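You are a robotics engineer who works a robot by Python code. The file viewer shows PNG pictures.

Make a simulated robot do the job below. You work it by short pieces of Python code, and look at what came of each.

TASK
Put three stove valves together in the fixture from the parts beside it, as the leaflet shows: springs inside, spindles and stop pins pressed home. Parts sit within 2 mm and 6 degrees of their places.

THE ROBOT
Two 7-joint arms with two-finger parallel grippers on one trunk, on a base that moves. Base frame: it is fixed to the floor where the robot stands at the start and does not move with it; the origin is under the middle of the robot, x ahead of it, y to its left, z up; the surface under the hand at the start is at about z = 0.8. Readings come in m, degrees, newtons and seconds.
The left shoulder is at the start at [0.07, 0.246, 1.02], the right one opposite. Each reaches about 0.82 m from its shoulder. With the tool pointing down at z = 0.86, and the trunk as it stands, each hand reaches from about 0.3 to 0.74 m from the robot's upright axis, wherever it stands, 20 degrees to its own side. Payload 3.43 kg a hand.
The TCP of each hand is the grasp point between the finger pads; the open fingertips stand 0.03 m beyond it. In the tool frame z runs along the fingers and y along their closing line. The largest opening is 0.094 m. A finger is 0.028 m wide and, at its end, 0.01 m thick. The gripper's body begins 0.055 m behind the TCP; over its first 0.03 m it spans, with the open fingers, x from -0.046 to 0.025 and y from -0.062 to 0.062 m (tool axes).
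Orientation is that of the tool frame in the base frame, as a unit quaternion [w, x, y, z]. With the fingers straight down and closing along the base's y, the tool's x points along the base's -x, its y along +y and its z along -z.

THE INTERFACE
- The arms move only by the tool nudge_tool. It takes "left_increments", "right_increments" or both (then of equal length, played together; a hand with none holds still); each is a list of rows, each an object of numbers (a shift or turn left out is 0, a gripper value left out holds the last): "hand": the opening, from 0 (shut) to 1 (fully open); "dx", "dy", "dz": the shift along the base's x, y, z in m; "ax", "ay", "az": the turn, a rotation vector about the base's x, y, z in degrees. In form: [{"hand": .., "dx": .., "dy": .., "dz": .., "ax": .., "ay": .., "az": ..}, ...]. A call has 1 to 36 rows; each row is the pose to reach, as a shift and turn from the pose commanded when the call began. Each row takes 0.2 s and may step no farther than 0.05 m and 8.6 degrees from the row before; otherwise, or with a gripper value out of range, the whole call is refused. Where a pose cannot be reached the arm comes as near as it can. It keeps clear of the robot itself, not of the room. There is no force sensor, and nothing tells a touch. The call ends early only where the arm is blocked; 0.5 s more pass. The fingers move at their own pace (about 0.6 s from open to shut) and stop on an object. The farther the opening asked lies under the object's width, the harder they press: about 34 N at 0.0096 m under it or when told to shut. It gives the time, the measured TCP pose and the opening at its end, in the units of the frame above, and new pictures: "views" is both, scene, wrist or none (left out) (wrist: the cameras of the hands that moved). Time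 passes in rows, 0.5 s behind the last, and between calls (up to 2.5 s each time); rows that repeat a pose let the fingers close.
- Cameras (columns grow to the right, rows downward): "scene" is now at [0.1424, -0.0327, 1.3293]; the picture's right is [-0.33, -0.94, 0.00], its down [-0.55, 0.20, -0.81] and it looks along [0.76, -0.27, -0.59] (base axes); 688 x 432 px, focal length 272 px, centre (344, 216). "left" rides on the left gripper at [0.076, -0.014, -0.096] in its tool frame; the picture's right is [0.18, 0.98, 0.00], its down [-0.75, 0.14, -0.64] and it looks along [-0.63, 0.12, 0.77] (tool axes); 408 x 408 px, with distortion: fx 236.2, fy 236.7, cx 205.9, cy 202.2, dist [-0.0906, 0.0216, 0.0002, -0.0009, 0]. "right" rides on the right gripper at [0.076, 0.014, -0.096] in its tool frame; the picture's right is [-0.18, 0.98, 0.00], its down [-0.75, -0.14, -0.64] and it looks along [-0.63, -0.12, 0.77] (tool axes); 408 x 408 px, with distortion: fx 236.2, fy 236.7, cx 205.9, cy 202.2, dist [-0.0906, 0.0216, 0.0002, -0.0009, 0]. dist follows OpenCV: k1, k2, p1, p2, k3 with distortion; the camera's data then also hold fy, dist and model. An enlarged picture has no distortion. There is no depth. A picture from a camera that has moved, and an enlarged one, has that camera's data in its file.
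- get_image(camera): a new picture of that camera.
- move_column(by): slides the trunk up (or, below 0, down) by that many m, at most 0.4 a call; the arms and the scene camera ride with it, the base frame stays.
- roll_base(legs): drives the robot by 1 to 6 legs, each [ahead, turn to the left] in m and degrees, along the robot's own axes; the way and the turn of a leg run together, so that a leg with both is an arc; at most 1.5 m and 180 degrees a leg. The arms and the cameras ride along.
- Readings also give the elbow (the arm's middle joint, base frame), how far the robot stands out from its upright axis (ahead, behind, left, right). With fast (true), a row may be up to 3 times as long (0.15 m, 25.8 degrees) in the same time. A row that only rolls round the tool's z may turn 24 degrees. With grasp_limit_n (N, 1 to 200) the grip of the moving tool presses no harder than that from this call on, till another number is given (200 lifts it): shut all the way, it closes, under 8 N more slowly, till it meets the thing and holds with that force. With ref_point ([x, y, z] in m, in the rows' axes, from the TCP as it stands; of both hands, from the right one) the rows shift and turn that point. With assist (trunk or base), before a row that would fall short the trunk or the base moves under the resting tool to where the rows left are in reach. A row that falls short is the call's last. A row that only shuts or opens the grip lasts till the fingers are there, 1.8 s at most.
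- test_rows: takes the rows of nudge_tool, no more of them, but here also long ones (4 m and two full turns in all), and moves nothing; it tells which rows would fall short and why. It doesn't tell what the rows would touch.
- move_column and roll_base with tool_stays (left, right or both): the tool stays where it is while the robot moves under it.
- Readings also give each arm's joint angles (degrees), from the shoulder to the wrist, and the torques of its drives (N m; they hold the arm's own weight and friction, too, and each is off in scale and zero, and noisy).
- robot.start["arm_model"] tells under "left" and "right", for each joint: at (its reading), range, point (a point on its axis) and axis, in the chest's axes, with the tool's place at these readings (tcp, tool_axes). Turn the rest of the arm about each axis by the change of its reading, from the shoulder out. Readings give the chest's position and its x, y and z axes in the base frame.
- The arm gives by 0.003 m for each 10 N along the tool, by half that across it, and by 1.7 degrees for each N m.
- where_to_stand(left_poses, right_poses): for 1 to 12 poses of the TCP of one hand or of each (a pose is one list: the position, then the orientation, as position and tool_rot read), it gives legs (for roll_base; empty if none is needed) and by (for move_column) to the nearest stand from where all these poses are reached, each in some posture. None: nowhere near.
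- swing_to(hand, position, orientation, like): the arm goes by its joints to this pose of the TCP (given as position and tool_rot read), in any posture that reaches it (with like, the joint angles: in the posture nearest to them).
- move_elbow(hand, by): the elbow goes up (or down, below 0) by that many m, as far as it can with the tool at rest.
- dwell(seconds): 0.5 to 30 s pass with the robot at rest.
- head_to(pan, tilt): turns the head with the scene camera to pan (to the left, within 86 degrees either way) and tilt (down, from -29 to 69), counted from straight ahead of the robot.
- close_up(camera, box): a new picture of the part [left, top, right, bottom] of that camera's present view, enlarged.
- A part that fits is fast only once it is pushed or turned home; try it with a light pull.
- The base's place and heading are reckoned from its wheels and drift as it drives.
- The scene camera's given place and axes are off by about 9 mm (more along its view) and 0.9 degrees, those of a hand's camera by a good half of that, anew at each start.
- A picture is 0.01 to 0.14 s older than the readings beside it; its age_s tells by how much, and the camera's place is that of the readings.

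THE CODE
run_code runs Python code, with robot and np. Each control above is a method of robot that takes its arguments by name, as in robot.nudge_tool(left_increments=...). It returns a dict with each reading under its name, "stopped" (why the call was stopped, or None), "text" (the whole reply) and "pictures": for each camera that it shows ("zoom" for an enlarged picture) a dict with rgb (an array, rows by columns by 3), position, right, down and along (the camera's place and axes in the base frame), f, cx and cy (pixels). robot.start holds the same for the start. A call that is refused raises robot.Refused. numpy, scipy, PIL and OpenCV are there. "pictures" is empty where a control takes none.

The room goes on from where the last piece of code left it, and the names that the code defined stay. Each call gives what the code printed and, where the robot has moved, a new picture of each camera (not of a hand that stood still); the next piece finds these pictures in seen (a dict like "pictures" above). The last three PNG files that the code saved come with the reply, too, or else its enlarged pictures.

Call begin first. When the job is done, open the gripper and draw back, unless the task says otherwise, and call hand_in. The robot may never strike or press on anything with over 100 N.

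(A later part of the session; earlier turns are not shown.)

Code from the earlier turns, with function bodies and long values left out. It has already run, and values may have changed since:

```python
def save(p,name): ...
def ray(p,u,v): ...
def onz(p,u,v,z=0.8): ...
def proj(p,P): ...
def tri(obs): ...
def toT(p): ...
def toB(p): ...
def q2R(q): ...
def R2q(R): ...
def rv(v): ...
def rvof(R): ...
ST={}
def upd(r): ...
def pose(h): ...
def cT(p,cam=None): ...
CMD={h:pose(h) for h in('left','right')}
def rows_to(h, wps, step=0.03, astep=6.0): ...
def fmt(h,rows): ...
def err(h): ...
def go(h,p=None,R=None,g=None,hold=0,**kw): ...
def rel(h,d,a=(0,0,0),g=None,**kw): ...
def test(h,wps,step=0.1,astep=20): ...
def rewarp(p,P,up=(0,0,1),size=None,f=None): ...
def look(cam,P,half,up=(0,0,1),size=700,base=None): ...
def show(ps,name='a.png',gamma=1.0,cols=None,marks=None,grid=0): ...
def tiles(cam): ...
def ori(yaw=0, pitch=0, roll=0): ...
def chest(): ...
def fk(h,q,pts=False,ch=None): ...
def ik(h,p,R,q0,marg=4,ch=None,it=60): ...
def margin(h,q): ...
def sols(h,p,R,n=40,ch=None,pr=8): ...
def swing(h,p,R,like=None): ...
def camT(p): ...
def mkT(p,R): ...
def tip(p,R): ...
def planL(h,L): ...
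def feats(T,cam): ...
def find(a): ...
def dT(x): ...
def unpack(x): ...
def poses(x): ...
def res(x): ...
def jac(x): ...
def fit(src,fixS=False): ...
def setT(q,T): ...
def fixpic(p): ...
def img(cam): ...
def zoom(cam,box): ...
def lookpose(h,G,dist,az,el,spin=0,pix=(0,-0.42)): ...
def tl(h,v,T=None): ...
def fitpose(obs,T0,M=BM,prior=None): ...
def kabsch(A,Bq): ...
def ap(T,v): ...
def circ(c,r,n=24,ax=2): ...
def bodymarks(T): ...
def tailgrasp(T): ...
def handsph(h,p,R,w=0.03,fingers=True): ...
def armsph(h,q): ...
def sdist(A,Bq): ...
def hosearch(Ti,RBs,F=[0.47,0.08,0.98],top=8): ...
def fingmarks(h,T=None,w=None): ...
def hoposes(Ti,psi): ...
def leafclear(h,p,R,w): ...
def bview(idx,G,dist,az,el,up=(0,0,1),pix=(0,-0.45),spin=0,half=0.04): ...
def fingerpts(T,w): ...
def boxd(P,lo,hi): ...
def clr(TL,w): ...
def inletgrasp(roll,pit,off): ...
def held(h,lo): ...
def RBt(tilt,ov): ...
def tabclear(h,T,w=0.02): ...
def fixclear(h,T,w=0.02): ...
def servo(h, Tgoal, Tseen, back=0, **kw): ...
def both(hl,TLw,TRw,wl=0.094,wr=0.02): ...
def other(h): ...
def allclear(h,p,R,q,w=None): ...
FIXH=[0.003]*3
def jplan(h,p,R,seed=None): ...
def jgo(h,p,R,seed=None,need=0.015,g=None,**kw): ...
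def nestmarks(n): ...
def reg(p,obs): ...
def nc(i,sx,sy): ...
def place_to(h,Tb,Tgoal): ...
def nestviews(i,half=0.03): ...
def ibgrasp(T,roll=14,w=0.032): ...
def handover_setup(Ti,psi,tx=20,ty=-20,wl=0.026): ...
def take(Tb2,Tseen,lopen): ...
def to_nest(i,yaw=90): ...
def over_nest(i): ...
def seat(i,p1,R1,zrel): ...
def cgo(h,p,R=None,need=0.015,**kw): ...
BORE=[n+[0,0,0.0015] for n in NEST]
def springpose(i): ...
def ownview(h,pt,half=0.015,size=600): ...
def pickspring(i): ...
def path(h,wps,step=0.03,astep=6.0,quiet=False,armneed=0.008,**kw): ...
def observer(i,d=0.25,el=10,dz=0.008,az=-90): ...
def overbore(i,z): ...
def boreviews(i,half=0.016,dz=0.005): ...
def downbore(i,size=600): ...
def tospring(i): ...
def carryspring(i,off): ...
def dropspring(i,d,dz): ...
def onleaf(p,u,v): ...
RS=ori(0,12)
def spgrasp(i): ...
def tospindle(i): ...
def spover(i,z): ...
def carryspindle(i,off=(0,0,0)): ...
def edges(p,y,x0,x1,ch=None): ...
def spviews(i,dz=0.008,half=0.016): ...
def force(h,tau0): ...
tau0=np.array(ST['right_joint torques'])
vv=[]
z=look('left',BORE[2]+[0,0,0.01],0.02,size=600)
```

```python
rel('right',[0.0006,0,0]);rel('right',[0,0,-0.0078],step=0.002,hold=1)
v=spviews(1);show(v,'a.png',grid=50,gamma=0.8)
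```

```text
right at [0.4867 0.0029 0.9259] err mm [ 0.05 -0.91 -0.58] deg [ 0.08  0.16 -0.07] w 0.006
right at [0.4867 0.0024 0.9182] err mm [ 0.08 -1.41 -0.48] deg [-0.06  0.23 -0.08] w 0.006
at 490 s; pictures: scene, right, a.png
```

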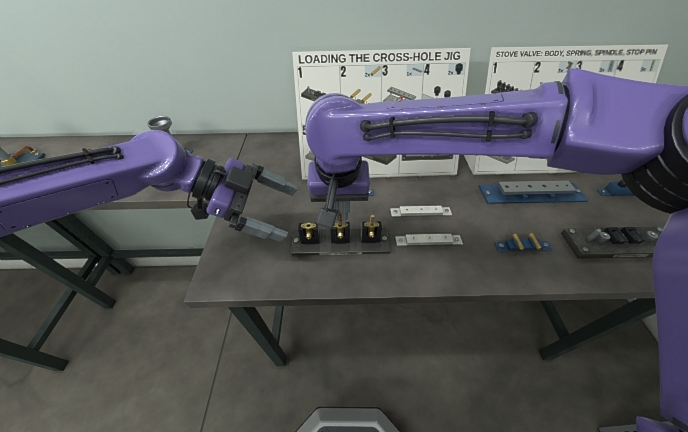

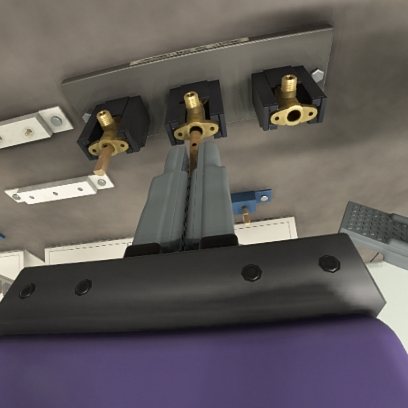

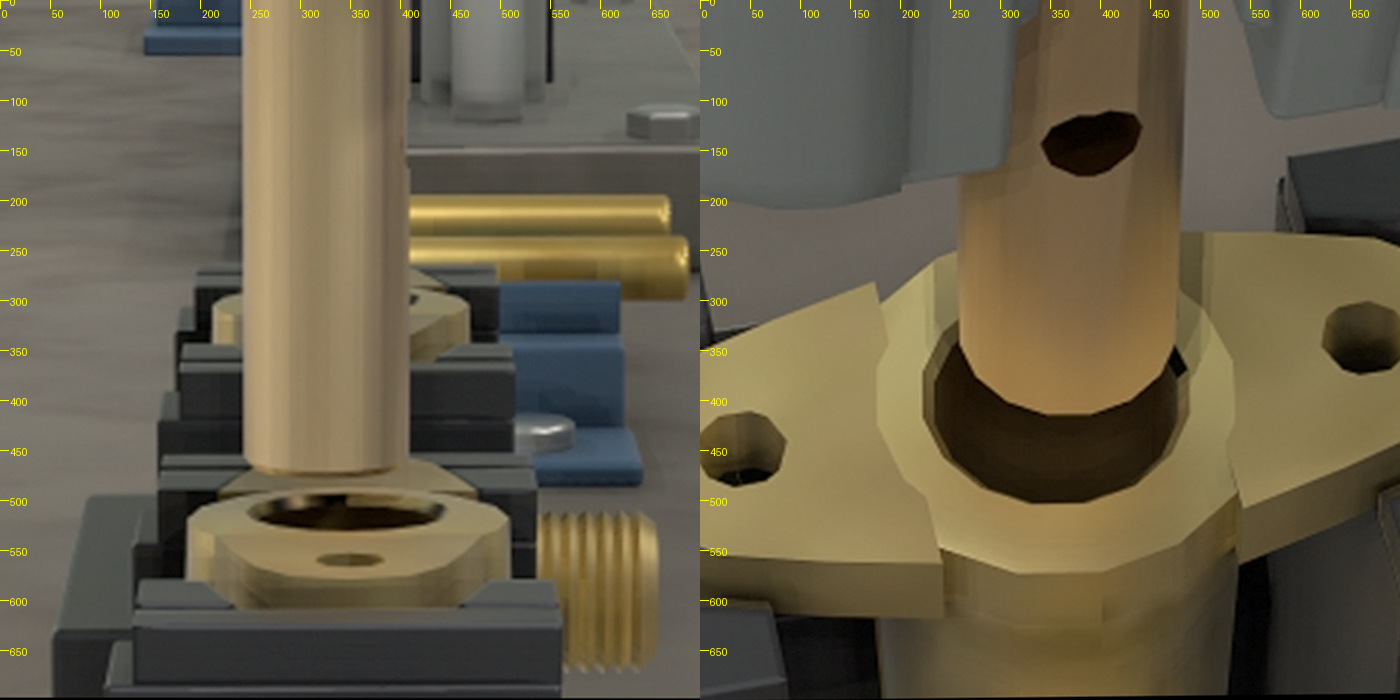

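```python
print(ST['right_joint angles'])
rel('right',[-0.0008,0.0005,0],hold=1);print(ST['right_joint angles'])
v=spviews(1);show(v,'a.png',grid=50,gamma=0.8)
```

```text
[122.4, 13.5, 69.0, 94.3, -44.8, -87.1, 98.0]
right at [0.4858 0.0044 0.9181] err mm [-0.02  0.07 -0.58] deg [-0.06  0.23 -0.08] w 0.006
[122.5, 13.3, 69.0, 94.3, -44.8, -87.0, 98.1]
at 490 s; pictures: scene, a.png
```

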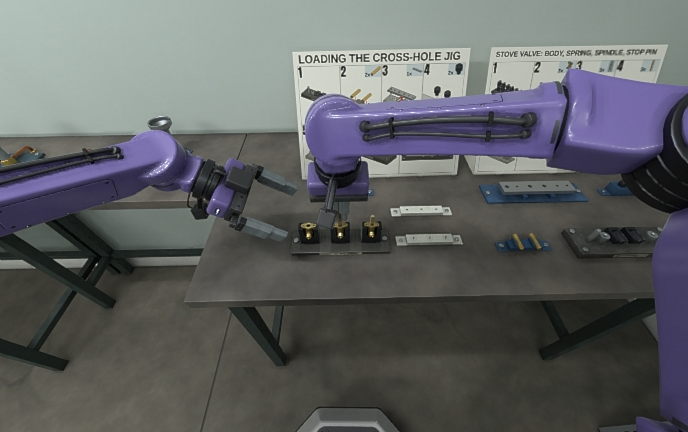

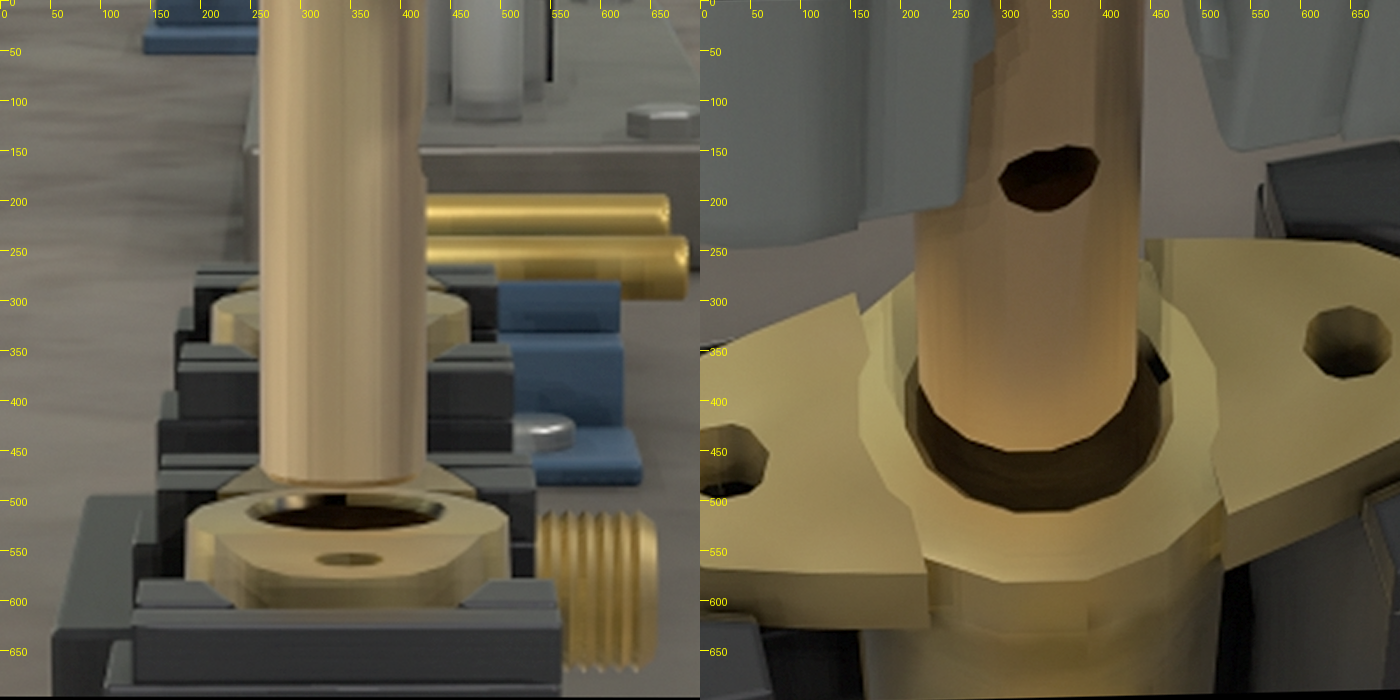

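```python
def press_spindle(i):
    vv=[];sn=lambda: vv.append(look('left',BORE[i]+[0,0,0.005],0.013,size=520))
    rel('right',[0,0,-0.0008],hold=1,quiet=True);t0=np.array(ST['right_joint torques']);tot=0.0008
    for dz in(0.003,0.004,0.004):
        rel('right',[0,0,-dz],step=0.001,hold=1,quiet=True);f=force('right',t0);tot+=dz;print(round(tot,4),'F',f.round(1),err('right')[0].round(1))
        if f[2]>6 and err('right')[0][2]>1.8: sn();show(vv,'a.png',grid=50);print('JAM?');return
    sn()
    for k in range(9):
        rel('right',[0,0,-0.0015],step=0.001,hold=1,quiet=True);f=force('right',t0);tot+=0.0015;e=err('right')[0];print(round(tot,4),'F',f.round(1),e.round(1))
        if f[2]>12 or e[2]>6: break
    sn()
    rel('right',[0,0,(e[2]+0.5)/1000+0.002],step=0.001,hold=1);sn()
    show(vv,'a.png',grid=50,gamma=0.8)
press_spindle(1)
```

```text
0.0038 F [1.3 0.6 3.1] [-0.3 -0.2  0.4]
0.0078 F [ 1.5  1.7 -1.5] [-0.   0.7 -1.5]
0.0118 F [ 1.3  2.2 -1.1] [ 0.3 -1.4 -1.2]
0.0133 F [ 0.5  0.  -0.6] [ 0.1 -0.8  0.3]
0.0148 F [-0.2 -0.2 -0.2] [-1.3  0.5 -1.4]
0.0163 F [ 0.7  0.2 -0. ] [ 0.1 -0.7  0.3]
0.0178 F [2.3 1.1 3.8] [-0.1 -0.6  2.3]
0.0193 F [2.8 2.9 6.7] [-0.2 -0.8  3.8]
0.0208 F [ 2.4 -0.1  9.8] [-0.3 -0.7  5.3]
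0.0223 F [ 3.2 -0.1 12.4] [-0.4 -0.6  6.8]
right at [0.486  0.0038 0.9064] err mm [ 0.21 -0.51  0.7 ] deg [-0.12  0.34  0.06] w 0.006
at 501 s; pictures: scene, right, a.png
```

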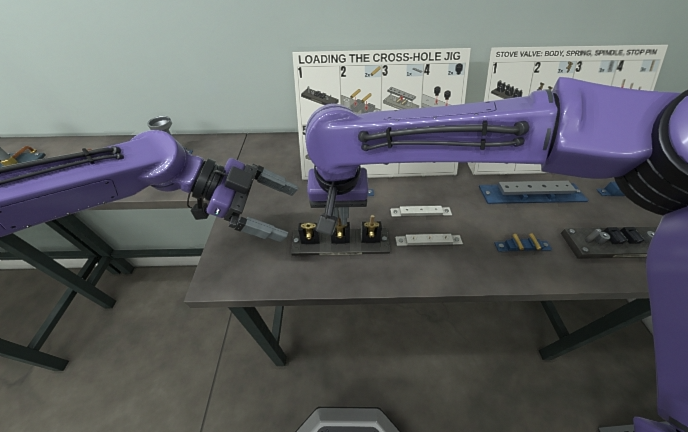

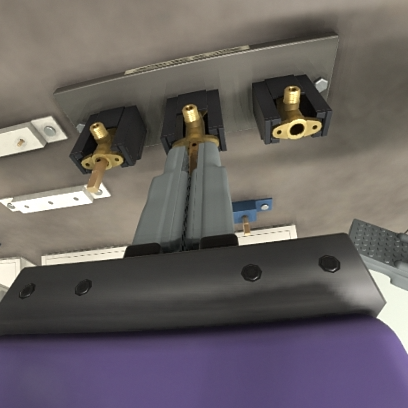

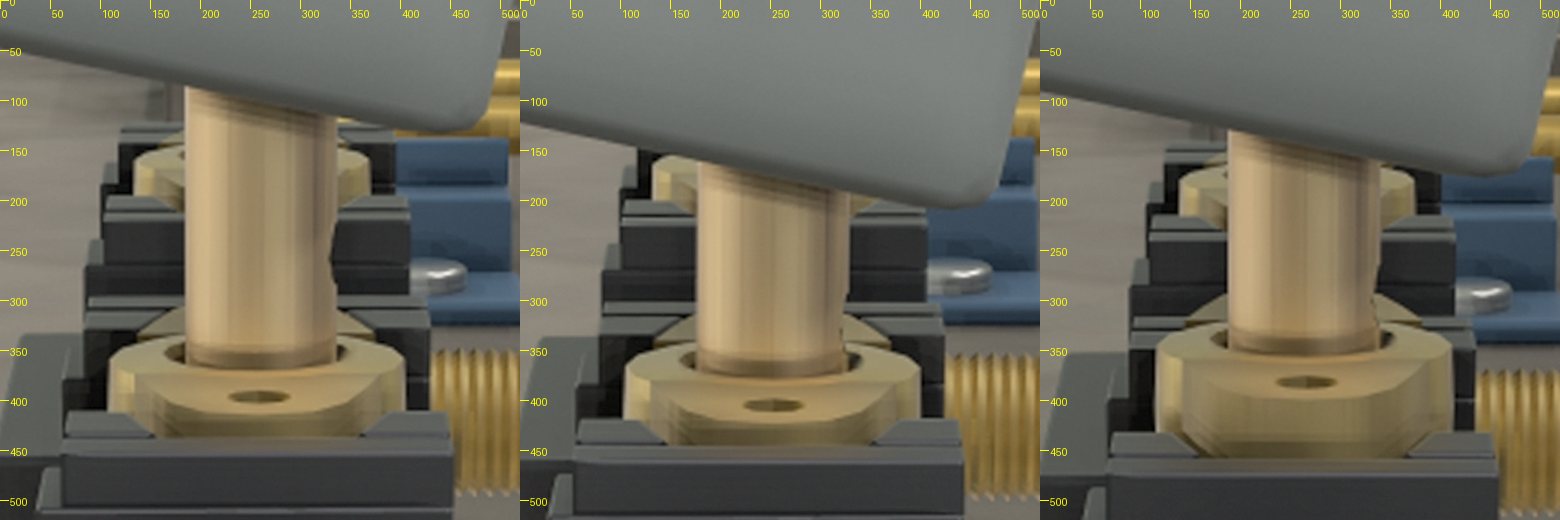

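```python
def release_spindle(i):
    rel('right',[0,0,-0.0032],step=0.001,hold=1)
    go('right',g=0.15,hold=4)
    rel('right',[0,0,0.045],step=0.008)
    FIXH[i]=0.028
    z=look('left',BORE[i]+[0,0,0.01],0.02,size=600);show(z,'b.png',grid=50,gamma=0.8)
release_spindle(1)
cgo('left',CMD['left'][0]+[0,0.12,0.02])
go('right',spgrasp(0)*[1,1,0]+[0,0,0.93])
tospindle(0)
```

```text
right at [0.4857 0.0026 0.9027] err mm [-0.09 -1.69  0.2 ] deg [-0.05  0.23 -0.19] w 0.006
right at [0.4865 0.0041 0.902 ] err mm [ 0.66 -0.26 -0.5 ] deg [-0.17  0.19 -0.1 ] w 0.014
right at [0.485  0.0039 0.9466] err mm [-0.77 -0.43 -0.9 ] deg [ 0.04  0.27 -0.07] w 0.014
clear [0.084 0.077 0.058 0.183 0.127]
left at [0.4841 0.2437 0.9434] err mm [0.43 0.92 0.11] deg [ 0.05 -0.16  0.12] w 0.0941
right at [0.6404 0.0335 0.9292] err mm [ 0.3  -0.47 -0.8 ] deg [-0.04  0.13  0.07] w 0.014
plan [106. -12.  68.  35. -40. -96.  72.] clear arm,table,fix,leaf,rack [0.129 0.075 0.079 0.069 0.033]
right at [0.6393 0.0331 0.9069] err mm [-0.8  -0.88 -0.78] deg [-0.06  0.23 -0.08] w 0.014
right at [0.6408 0.0336 0.8777] err mm [ 0.73 -0.36  0.02] deg [-0.06  0.23 -0.08] w 0.014
right at [0.6403 0.0336 0.8574] err mm [ 0.23 -0.39 -0.28] deg [0.03 0.27 0.07] w 0.014
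at 513 s; pictures: scene, right, left, b.png, a.png
```

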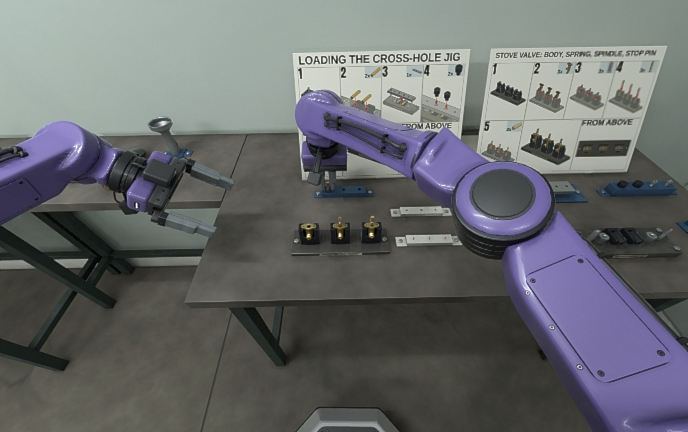

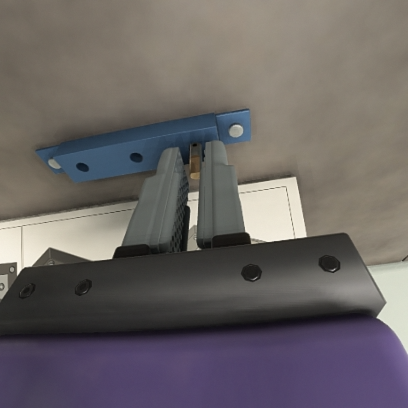

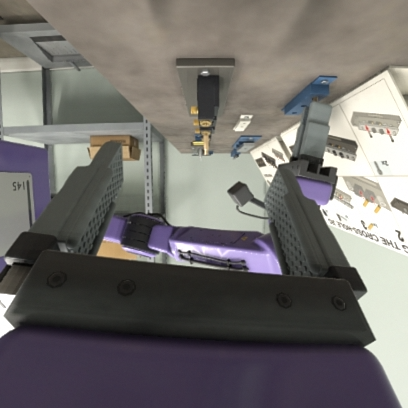

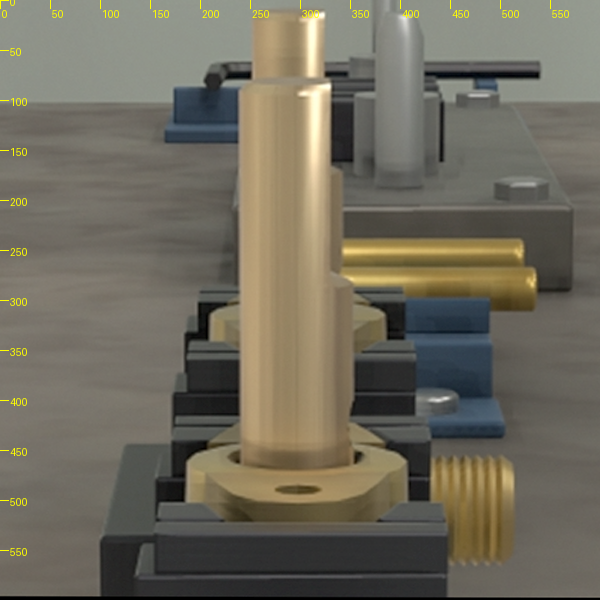

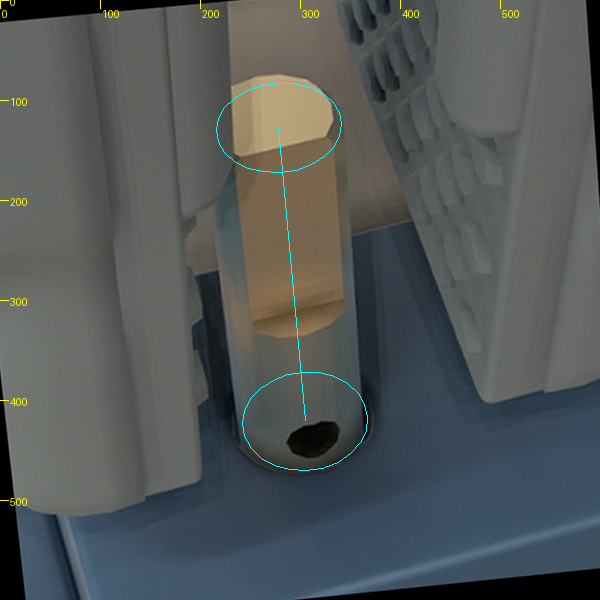

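```python
def carryspindle(i,off=(0,0,0)):
    go('right',g=0,hold=5,grasp_limit_n=25);held('right',0.005)
    rel('right',[0,0,0.03],step=0.004);held('right',0.005)
    path('right',[(CMD['right'][0]*[1,1,0]+[0,0,0.91],RS,None),(np.array([0.56,0.06,0.96]),RS,None),(spover(i,0.07)+off,RS,None),(spover(i,0.034)+off,RS,None,1)],step=0.015);held('right',0.005)
    observer(i,d=0.25,el=8,dz=0.012)
    v=[look('left',BORE[i]+[0,0,0.016],0.022,size=660),look('scene',BORE[i]+[0,0,0.012],0.022,size=660),look('right',BORE[i]+[0,0,0.012],0.02,size=660)]
    show(v,'a.png',grid=100,gamma=0.8);return v
v=carryspindle(0,np.array([0.0005,0.0003,0]))
```

```text
right at [0.6405 0.0337 0.8573] err mm [ 0.38 -0.26 -0.38] deg [-0.06  0.23 -0.08] w 0.0065
right at [0.639  0.0341 0.8864] err mm [-1.08  0.07 -1.28] deg [-0.06  0.23 -0.08] w 0.0065
right at [0.4846 0.0689 0.9261] err mm [-1.36 -0.57 -0.38] deg [-0.06  0.23 -0.08] w 0.0065
plan [118.  72.  59. 107. -10. -70. -66.] clear arm,table,fix,leaf,rack [0.064 0.074 0.088 1.    0.156]
left at [0.4843 0.1887 0.923 ] err mm [ 0.67  0.07 -0.29] deg [ 0.07 -0.04  0.02] w 0.0941
at 521 s; pictures: scene, right, left, a.png
```

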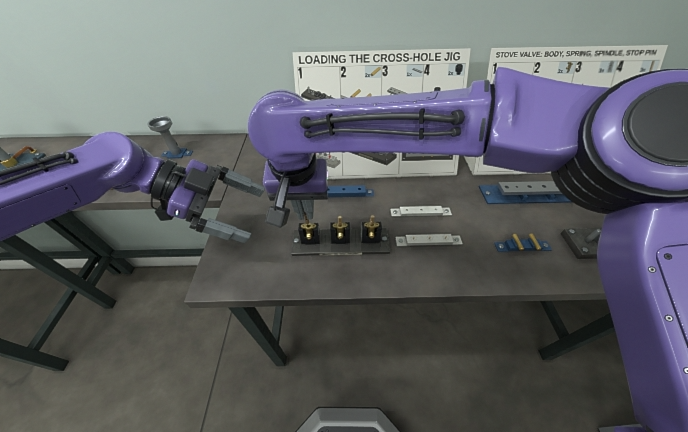

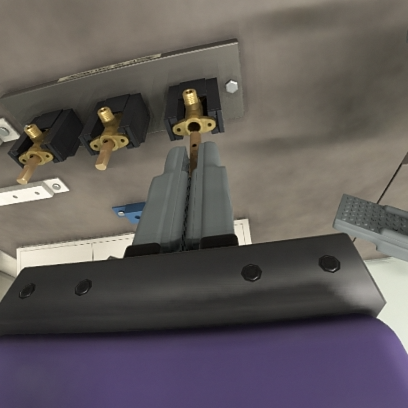

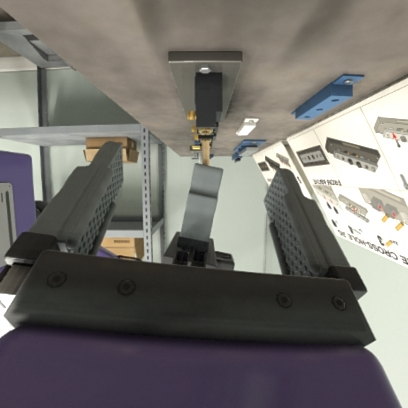

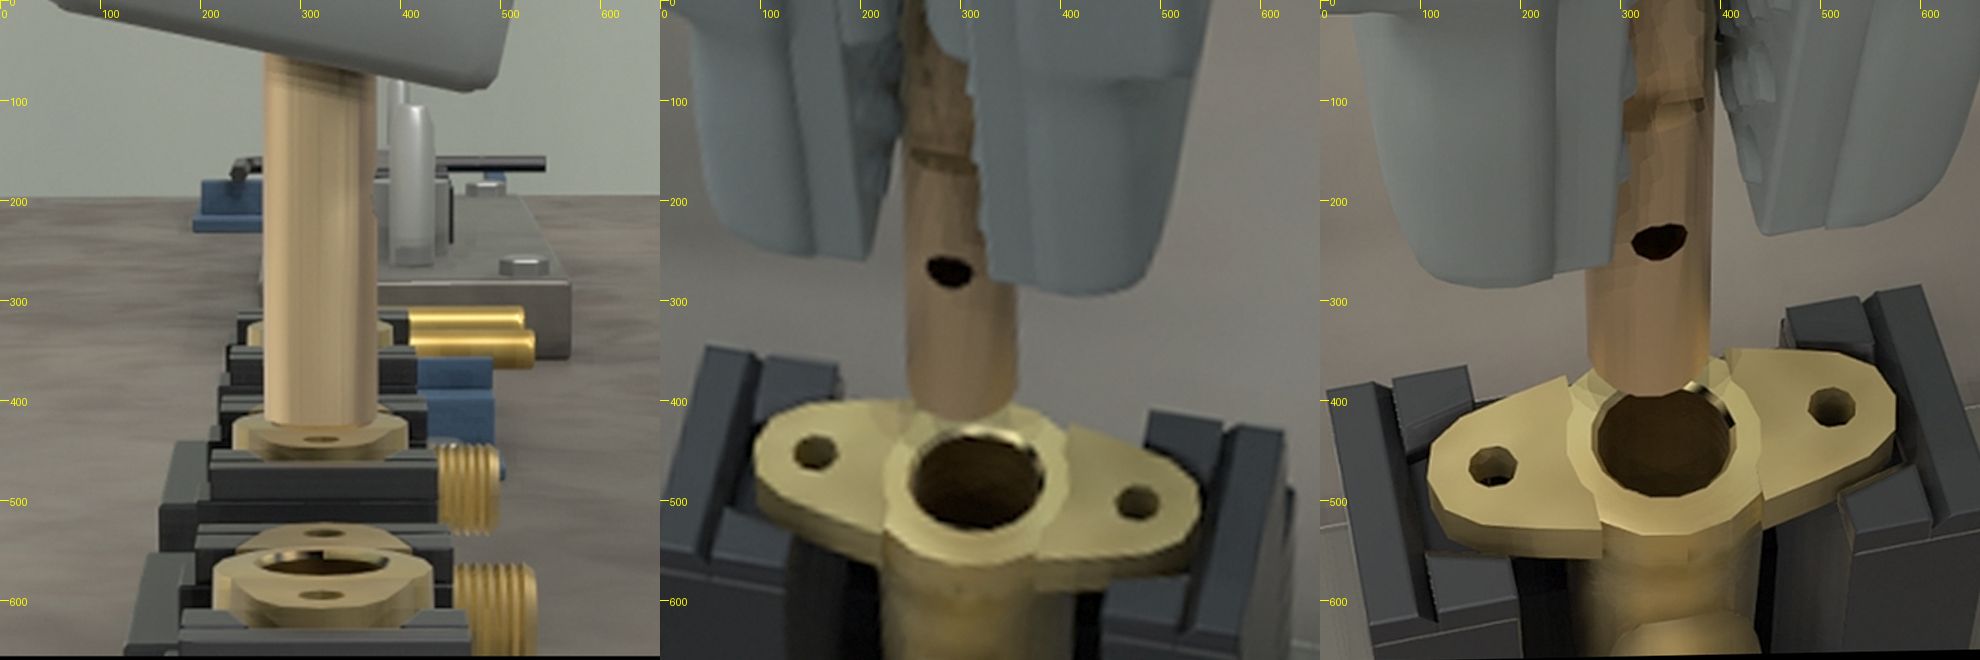

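```python
rel('right',[-0.0004,-0.0005,0]);rel('right',[0,0,-0.008],step=0.002,hold=1)
v=spviews(0);show(v,'a.png',grid=50,gamma=0.8)
```

```text
right at [0.4847 0.0686 0.926 ] err mm [-0.84 -0.36 -0.48] deg [-0.16  0.19 -0.2 ] w 0.0065
right at [0.485  0.0692 0.9179] err mm [-0.51  0.18 -0.58] deg [-0.06  0.23 -0.08] w 0.0065
at 523 s; pictures: scene, right, a.png
```

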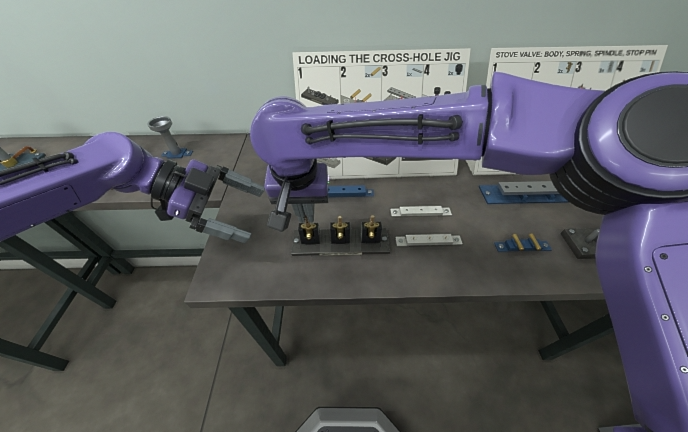

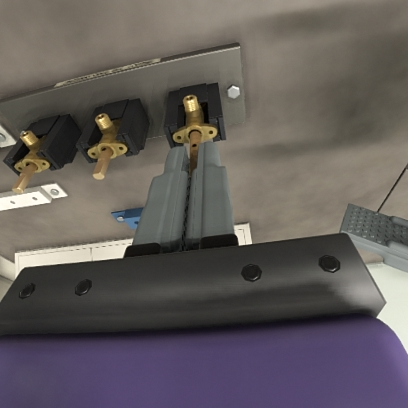

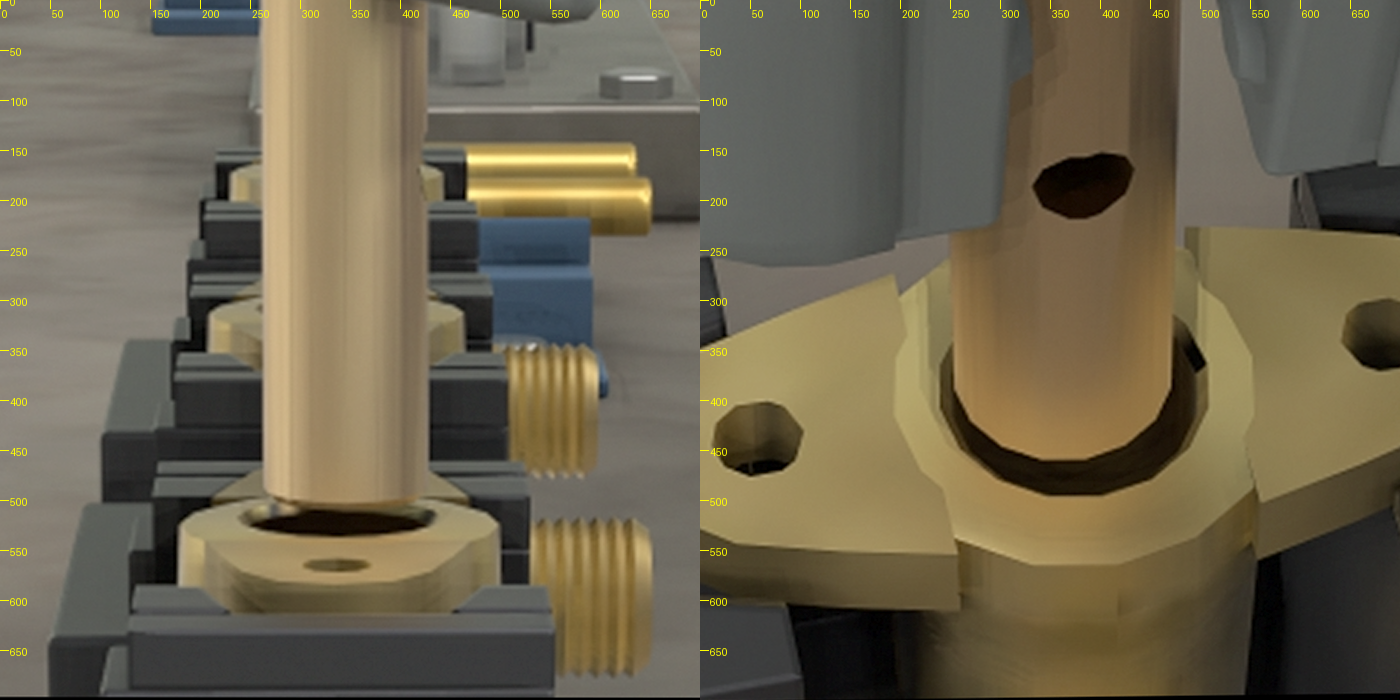

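```python
rel('right',[0.0002,-0.0004,0])
press_spindle(0)
```

```text
right at [0.4856 0.0687 0.9184] err mm [-0.18  0.11 -0.08] deg [-0.16  0.19 -0.2 ] w 0.0065
0.0038 F [-1.6 -1.1  1.2] [-0.6  0.6 -1. ]
0.0078 F [ 1.2  1.1 -0.7] [-0.4 -0.3 -0.8]
0.0118 F [-1.1 -1.1  0.8] [-0.6 -0.9 -0.3]
0.0133 F [ 0.4 -0.2  0.5] [ 0.2  0.2 -0.1]
0.0148 F [0.5 0.  0.2] [-0.  -0.5  0.4]
0.0163 F [1.1 3.  1.8] [ 0.4 -0.4  0.2]
0.0178 F [1.9 3.4 5.1] [ 0.3 -0.5  1.7]
0.0193 F [1.  0.1 7.7] [ 0.3 -0.4  3.2]
0.0208 F [ 1.8  0.2 11.5] [ 0.1 -0.4  4.7]
0.0223 F [ 2.   0.2 13.5] [ 0.1 -0.3  6.2]
right at [0.4863 0.0685 0.9029] err mm [ 0.51 -0.09 -2.  ] deg [-0.04  0.13  0.07] w 0.0065
at 535 s; pictures: scene, right, a.png
```

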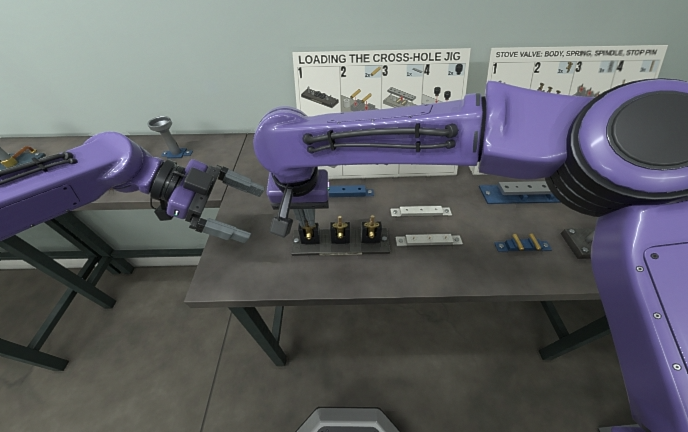

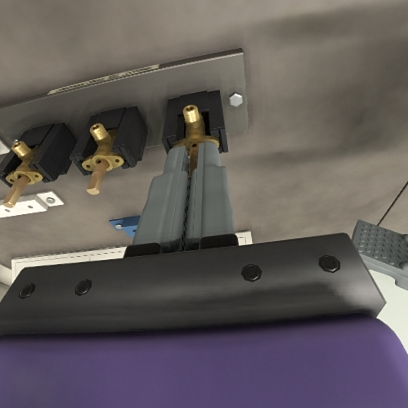

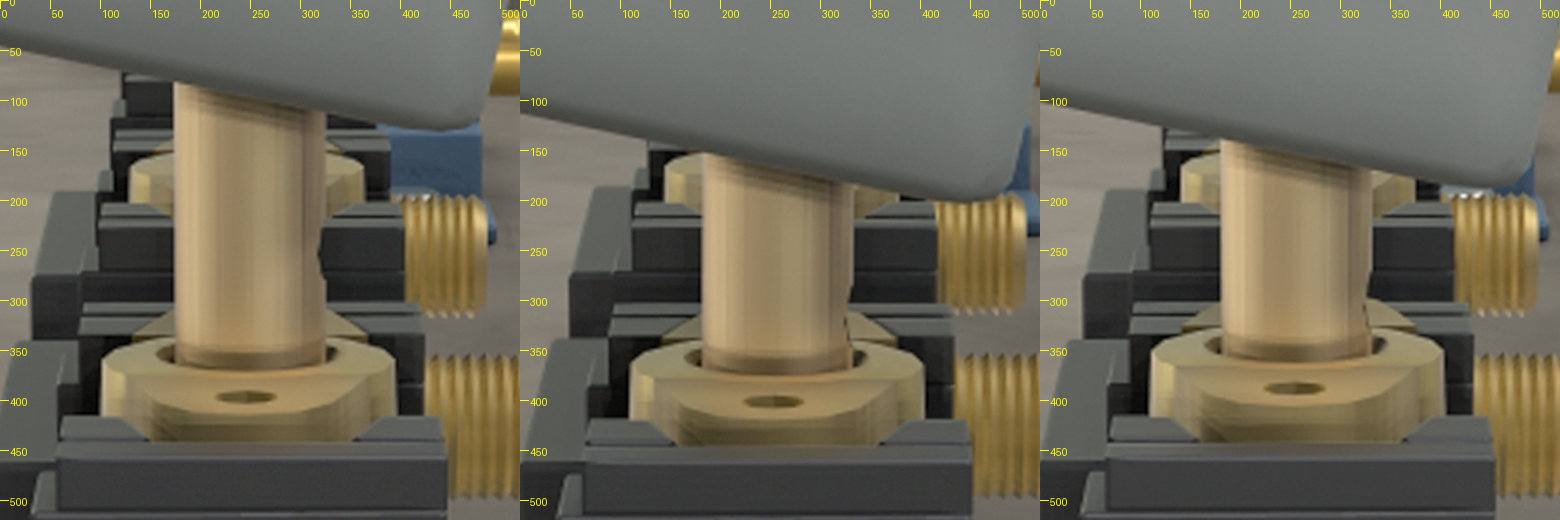

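```python
rel('right',[0,0,0.0012],hold=1)
z0=look('left',BORE[0]+[0,0,0.005],0.013,size=520)
rel('right',[0,0,-0.0005])
release_spindle(0)
z1=look('left',BORE[0]+[0,0,0.005],0.013,size=520);show([z0,z1],'b.png',grid=50,gamma=0.8)
go('right',[0.48,-0.17,0.96],ori(0,12),g=1,grasp_limit_n=200)
Gp=np.array([0.486,-0.19,0.812])
p,R=lookpose('right',Gp,0.19,0,80,0,(0,-0.45));jgo('right',p,R)
PV=[look('right',Gp,0.05,up=(1,0,0),size=900)]
p,R=lookpose('right',Gp,0.18,0,42,0,(0,-0.45));jgo('right',p,R)
PV.append(look('right',Gp,0.05,size=900))
show(PV,'a.png',grid=100)
```

```text
right at [0.4858 0.0686 0.9059] err mm [ 0.02  0.02 -0.2 ] deg [-0.04  0.13  0.07] w 0.0065
right at [0.4861 0.0693 0.9048] err mm [ 0.36  0.7  -0.8 ] deg [-0.17  0.19 -0.1 ] w 0.0065
right at [0.485  0.0672 0.9032] err mm [-0.8  -1.33  0.8 ] deg [-0.03  0.12 -0.08] w 0.0065
right at [0.4862 0.069  0.9015] err mm [ 0.48  0.41 -0.9 ] deg [-0.13  0.08 -0.09] w 0.0142
right at [0.4858 0.0686 0.9477] err mm [0.02 0.02 0.3 ] deg [-0.03  0.12 -0.08] w 0.0142
right at [ 0.4807 -0.1691  0.9565] err mm [ 0.7   0.94 -3.5 ] deg [ 0.04 -0.1   0.03] w 0.0941
plan [ 116.   38.   65.   91.  -32. -104.   67.] clear arm,table,fix,leaf,rack [0.269 0.06  0.043 0.168 0.134]
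right at [ 0.5177 -0.1962  0.8937] err mm [-1.11  0.15 -0.76] deg [-0.07 -0.05  0.01] w 0.0941
plan [122.  59.  63. 132. -86. -81.  87.] clear arm,table,fix,leaf,rack [0.284 0.042 0.05  0.173 0.145]
right at [ 0.4675 -0.1964  0.8904] err mm [-1.   -0.14 -0.08] deg [ 0.05 -0.01 -0.24] w 0.0941
at 546 s; pictures: scene, right, b.png, a.png
```

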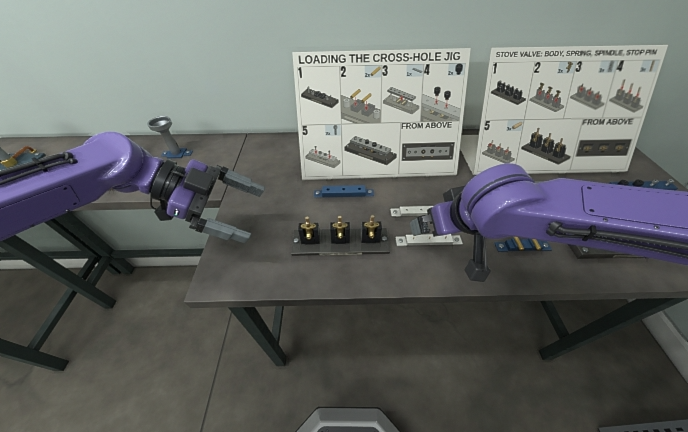

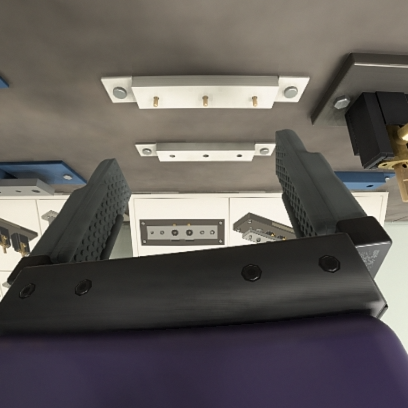

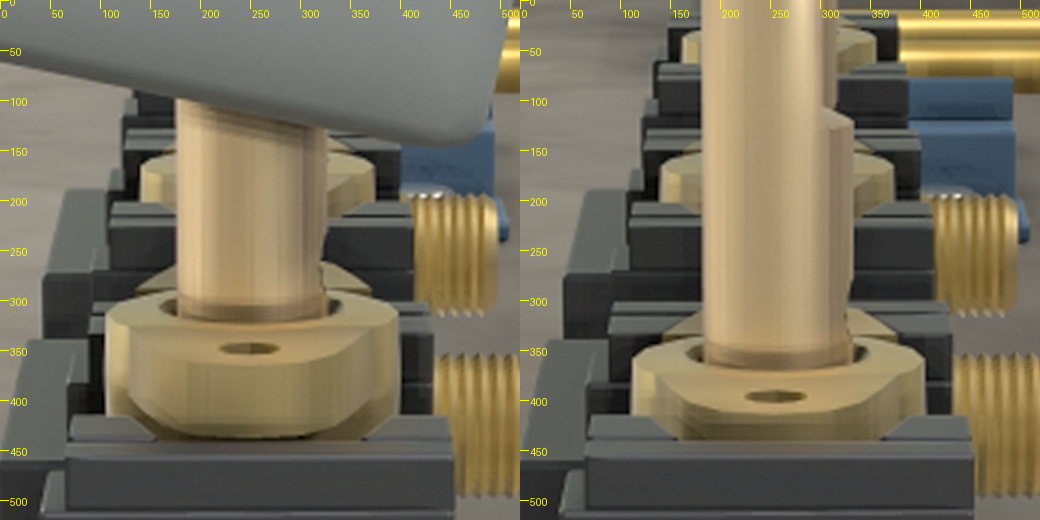

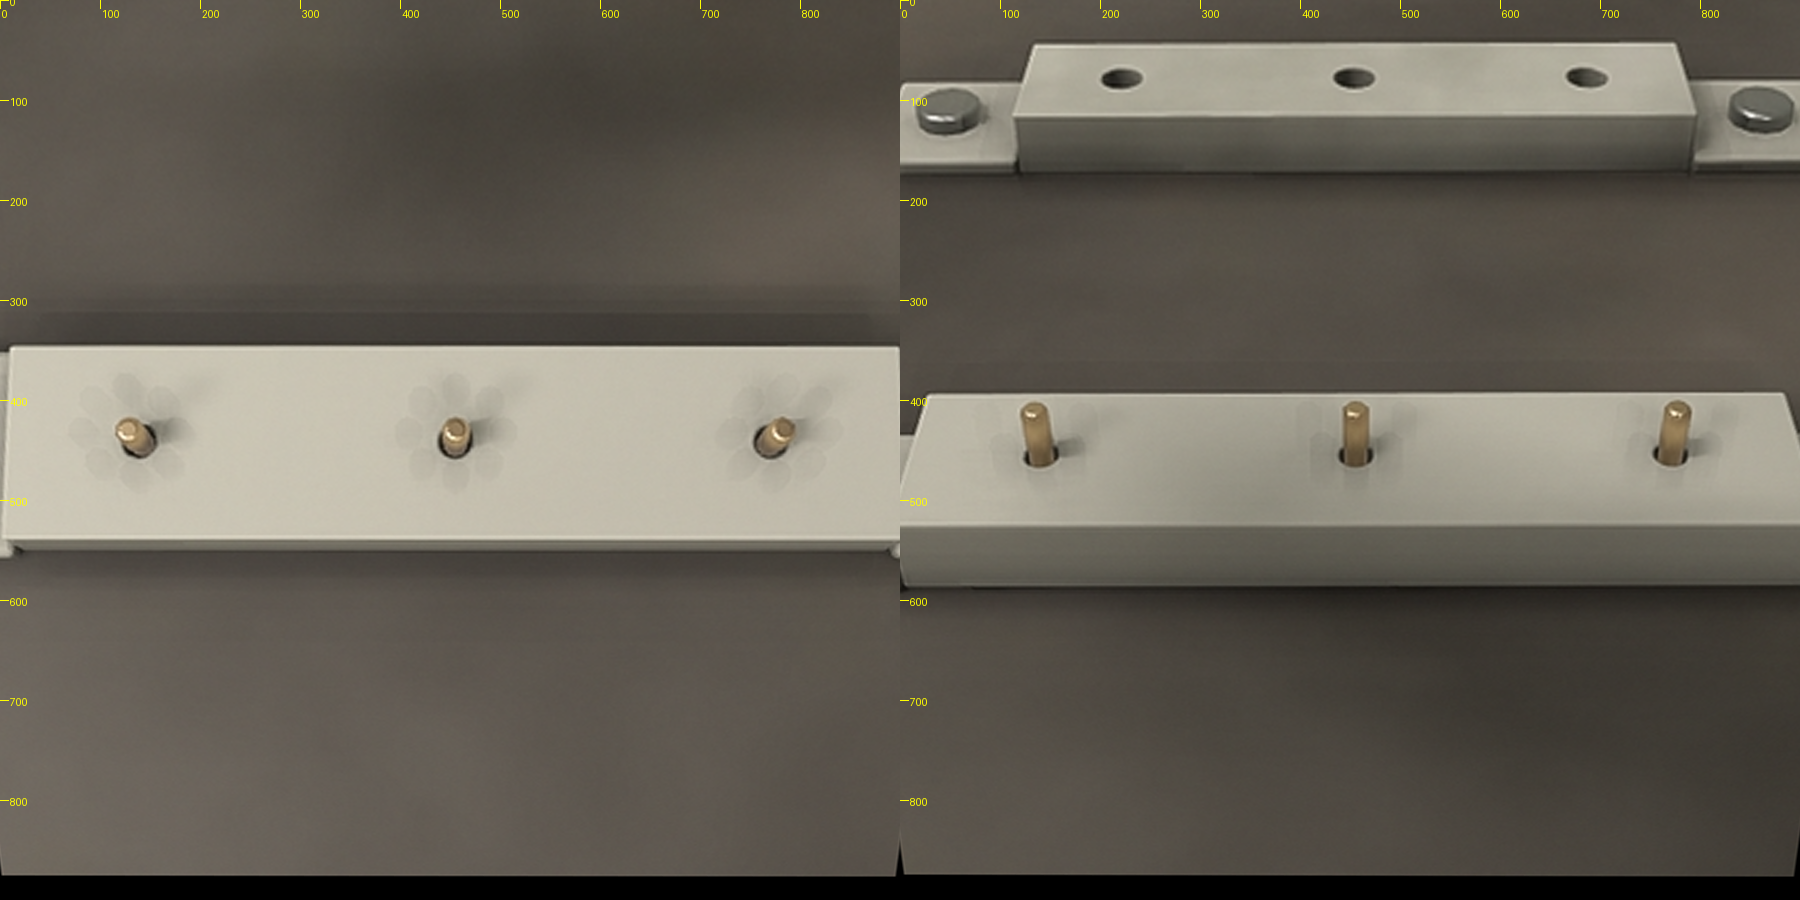

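```python
PT=[];PH=[]
for a,b,c,d in[((127,429),(134,410),(139,441),(141,456)),((456,429),(456,409),(455,441),(456,455)),((784,429),(779,409),(771,441),(771,455))]:
    X,e=tri([(PV[0],*a),(PV[1],*b)]);Y,e2=tri([(PV[0],*c),(PV[1],*d)]);PT.append(X);PH.append(Y);print(X,e,Y,e2)
a=look('right',PT[1]-[0,0,0.003],0.009,size=600)
go('right',CMD['right'][0]+[0,0,0.05])
p,R=lookpose('right',BORE[2]+[0,0,0.003],0.18,0,25,0,(0,-0.45));jgo('right',p,R)
b=look('right',BORE[2]+[0,0,0.003],0.011,size=600)
c=look('right',BORE[1]+[0,0,0.003],0.011,size=600)
show([a,b,c],'a.png',grid=50,gamma=0.7)
```

```text
[ 0.4874 -0.1551  0.8166] [0.18, 0.18] [ 0.4873 -0.1552  0.8098] [0.08, 0.08]
[ 0.4874 -0.1907  0.8167] [0.01, 0.01] [ 0.4873 -0.1907  0.81  ] [0.05, 0.05]
[ 0.4875 -0.2263  0.8167] [0.06, 0.06] [ 0.4874 -0.2262  0.8099] [0.01, 0.01]
right at [ 0.4683 -0.196   0.9404] err mm [-0.19  0.29 -0.08] deg [ 0.22 -0.18 -0.07] w 0.0941
plan [129.  32.  66. 133. -92. -88. 122.] clear arm,table,fix,leaf,rack [0.166 0.099 0.015 0.233 0.161]
Traceback (most recent call last):
  File "code110", line 7, in <module>
    p,R=lookpose('right',BORE[2]+[0,0,0.003],0.18,0,25,0,(0,-0.45));jgo('right',p,R)
                                                                    ~~~^^^^^^^^^^^^^
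  File "code50", line 23, in jgo
    w,c=jplan(h,p,R,seed);assert c>need
                                 ^^^^^^
AssertionError
at 547 s; pictures: scene, right, 966_zoom.png
```

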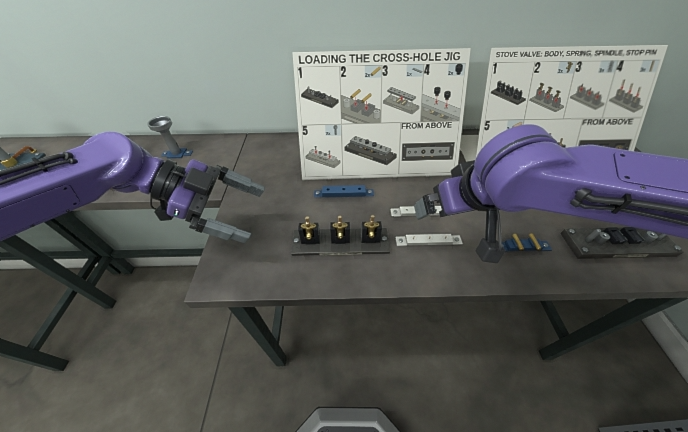

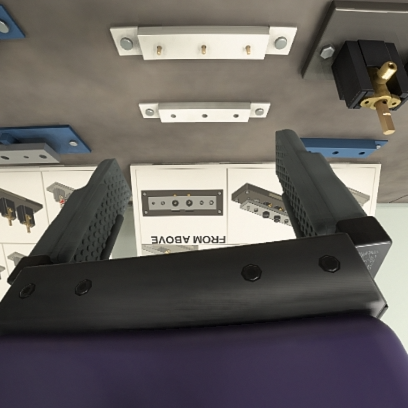

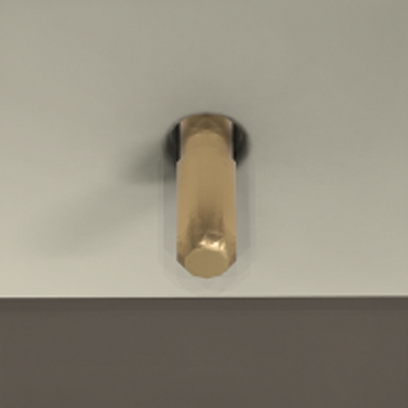

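```python
go('right',CMD['right'][0]+[-0.02,0,0.02])
p,R=lookpose('right',BORE[2]+[0,0,0.003],0.2,0,30,0,(0,-0.45));jgo('right',p,R)
b=look('right',BORE[2]+[0,0,0.003],0.011,size=600)
c=look('right',BORE[1]+[0,0,0.003],0.011,size=600)
show([a,b,c],'a.png',grid=50,gamma=0.7)
```

```text
right at [ 0.4492 -0.1981  0.9602] err mm [ 0.71 -1.79 -0.28] deg [ 0.18  0.04 -0.31] w 0.0941
plan [131.  33.  69. 132. -83. -88. 117.] clear arm,table,fix,leaf,rack [0.169 0.112 0.038 0.256 0.183]
right at [ 0.4363 -0.0689  0.9481] err mm [-0.72 -0.61 -0.33] deg [ 0.07  0.07 -0.11] w 0.0941
at 550 s; pictures: scene, right, a.png
```

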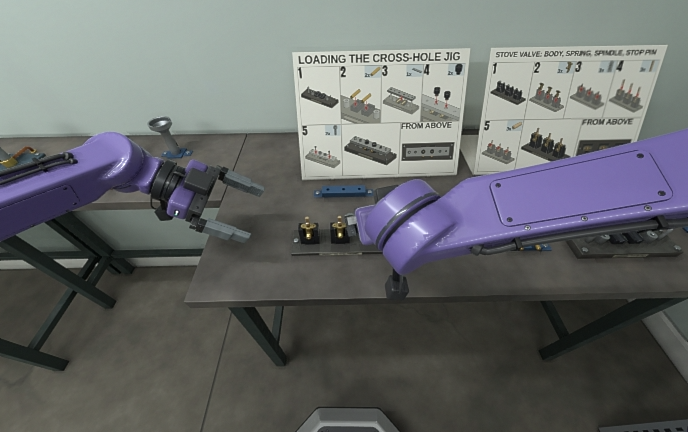

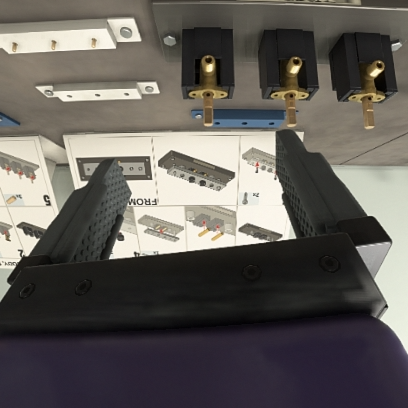

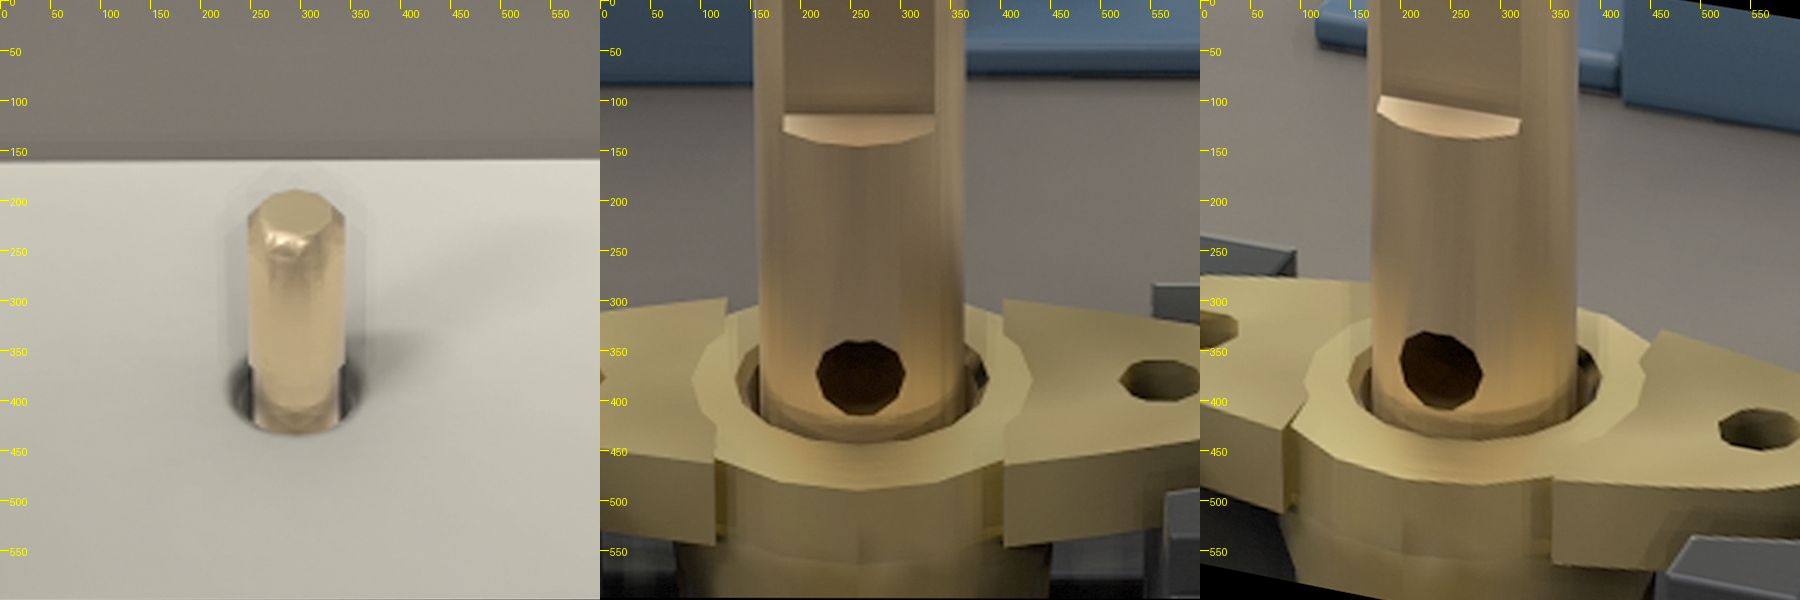

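```python
PHI=43
RP=ori(0,90-PHI);RF=ori(0,PHI)@rv([0,0,180]);CC=np.array([0.0138,0.0003,0.0297])
print(RP.T@[0,0,-1],RF.T@[1,0,0])
HOLE=[b+[-0.00375,0,0.0022] for b in BORE]
def pingrasp(i,ov=0.0042): return PT[i]-[0,0,ov]-RP@CC
def pinfinal(i,gap): return HOLE[i]-[0.006+gap,0,0]-RF@CC
for i in range(3):
    q,ok=ik('right',pingrasp(i),RP,ST['right_joint angles']);print(i,q.round(0),ok,allclear('right',pingrasp(i),RP,q,0.01).round(3))
    q,ok=ik('right',pinfinal(i,0),RF,[130,30,66,125,-90,-80,-70]);print(i,q.round(0),ok,allclear('right',pinfinal(i,0),RF,q,0.01).round(3))
print(tl('right',[0.093,0.017,-0.111],(pingrasp(0),RP)))
p,R=lookpose('left',PT[0],0.36,-100,14,0,(0,-0.3));q,ok=ik('left',p,R,ST['left_joint angles']);print(p,q.round(0),ok,allclear('left',p,R,q))
```

```text
[0.7314 0.     0.682 ] [0.7314 0.     0.682 ]
0 [ 117.   48.   54.  136. -116.  -80.  123.] True [0.246 0.012 0.026 0.179 0.146]
0 [123.   0.  67. 110. -84. -85. -42.] True [ 0.035  0.046 -0.001  0.216  0.152]
1 [ 118.   57.   53.  137. -119.  -77.  116.] True [0.282 0.013 0.052 0.18  0.168]
1 [125.  12.  64. 121. -89. -83. -43.] True [ 0.095  0.046 -0.001  0.217  0.152]
2 [ 118.   67.   51.  139. -121.  -73.  107.] True [0.317 0.013 0.084 0.18  0.194]
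2 [126.  26.  60. 130. -94. -82. -47.] True [ 0.159  0.046 -0.001  0.218  0.152]
[ 0.3305 -0.1384  0.8504]
[0.5216 0.0625 0.9103] [117.  42.  55.  93.   2. -64. -76.] True [ 0.0636  0.0692 -0.0039  0.1467  0.0719]
at 550 s; pictures: none, as the robot has not moved
```

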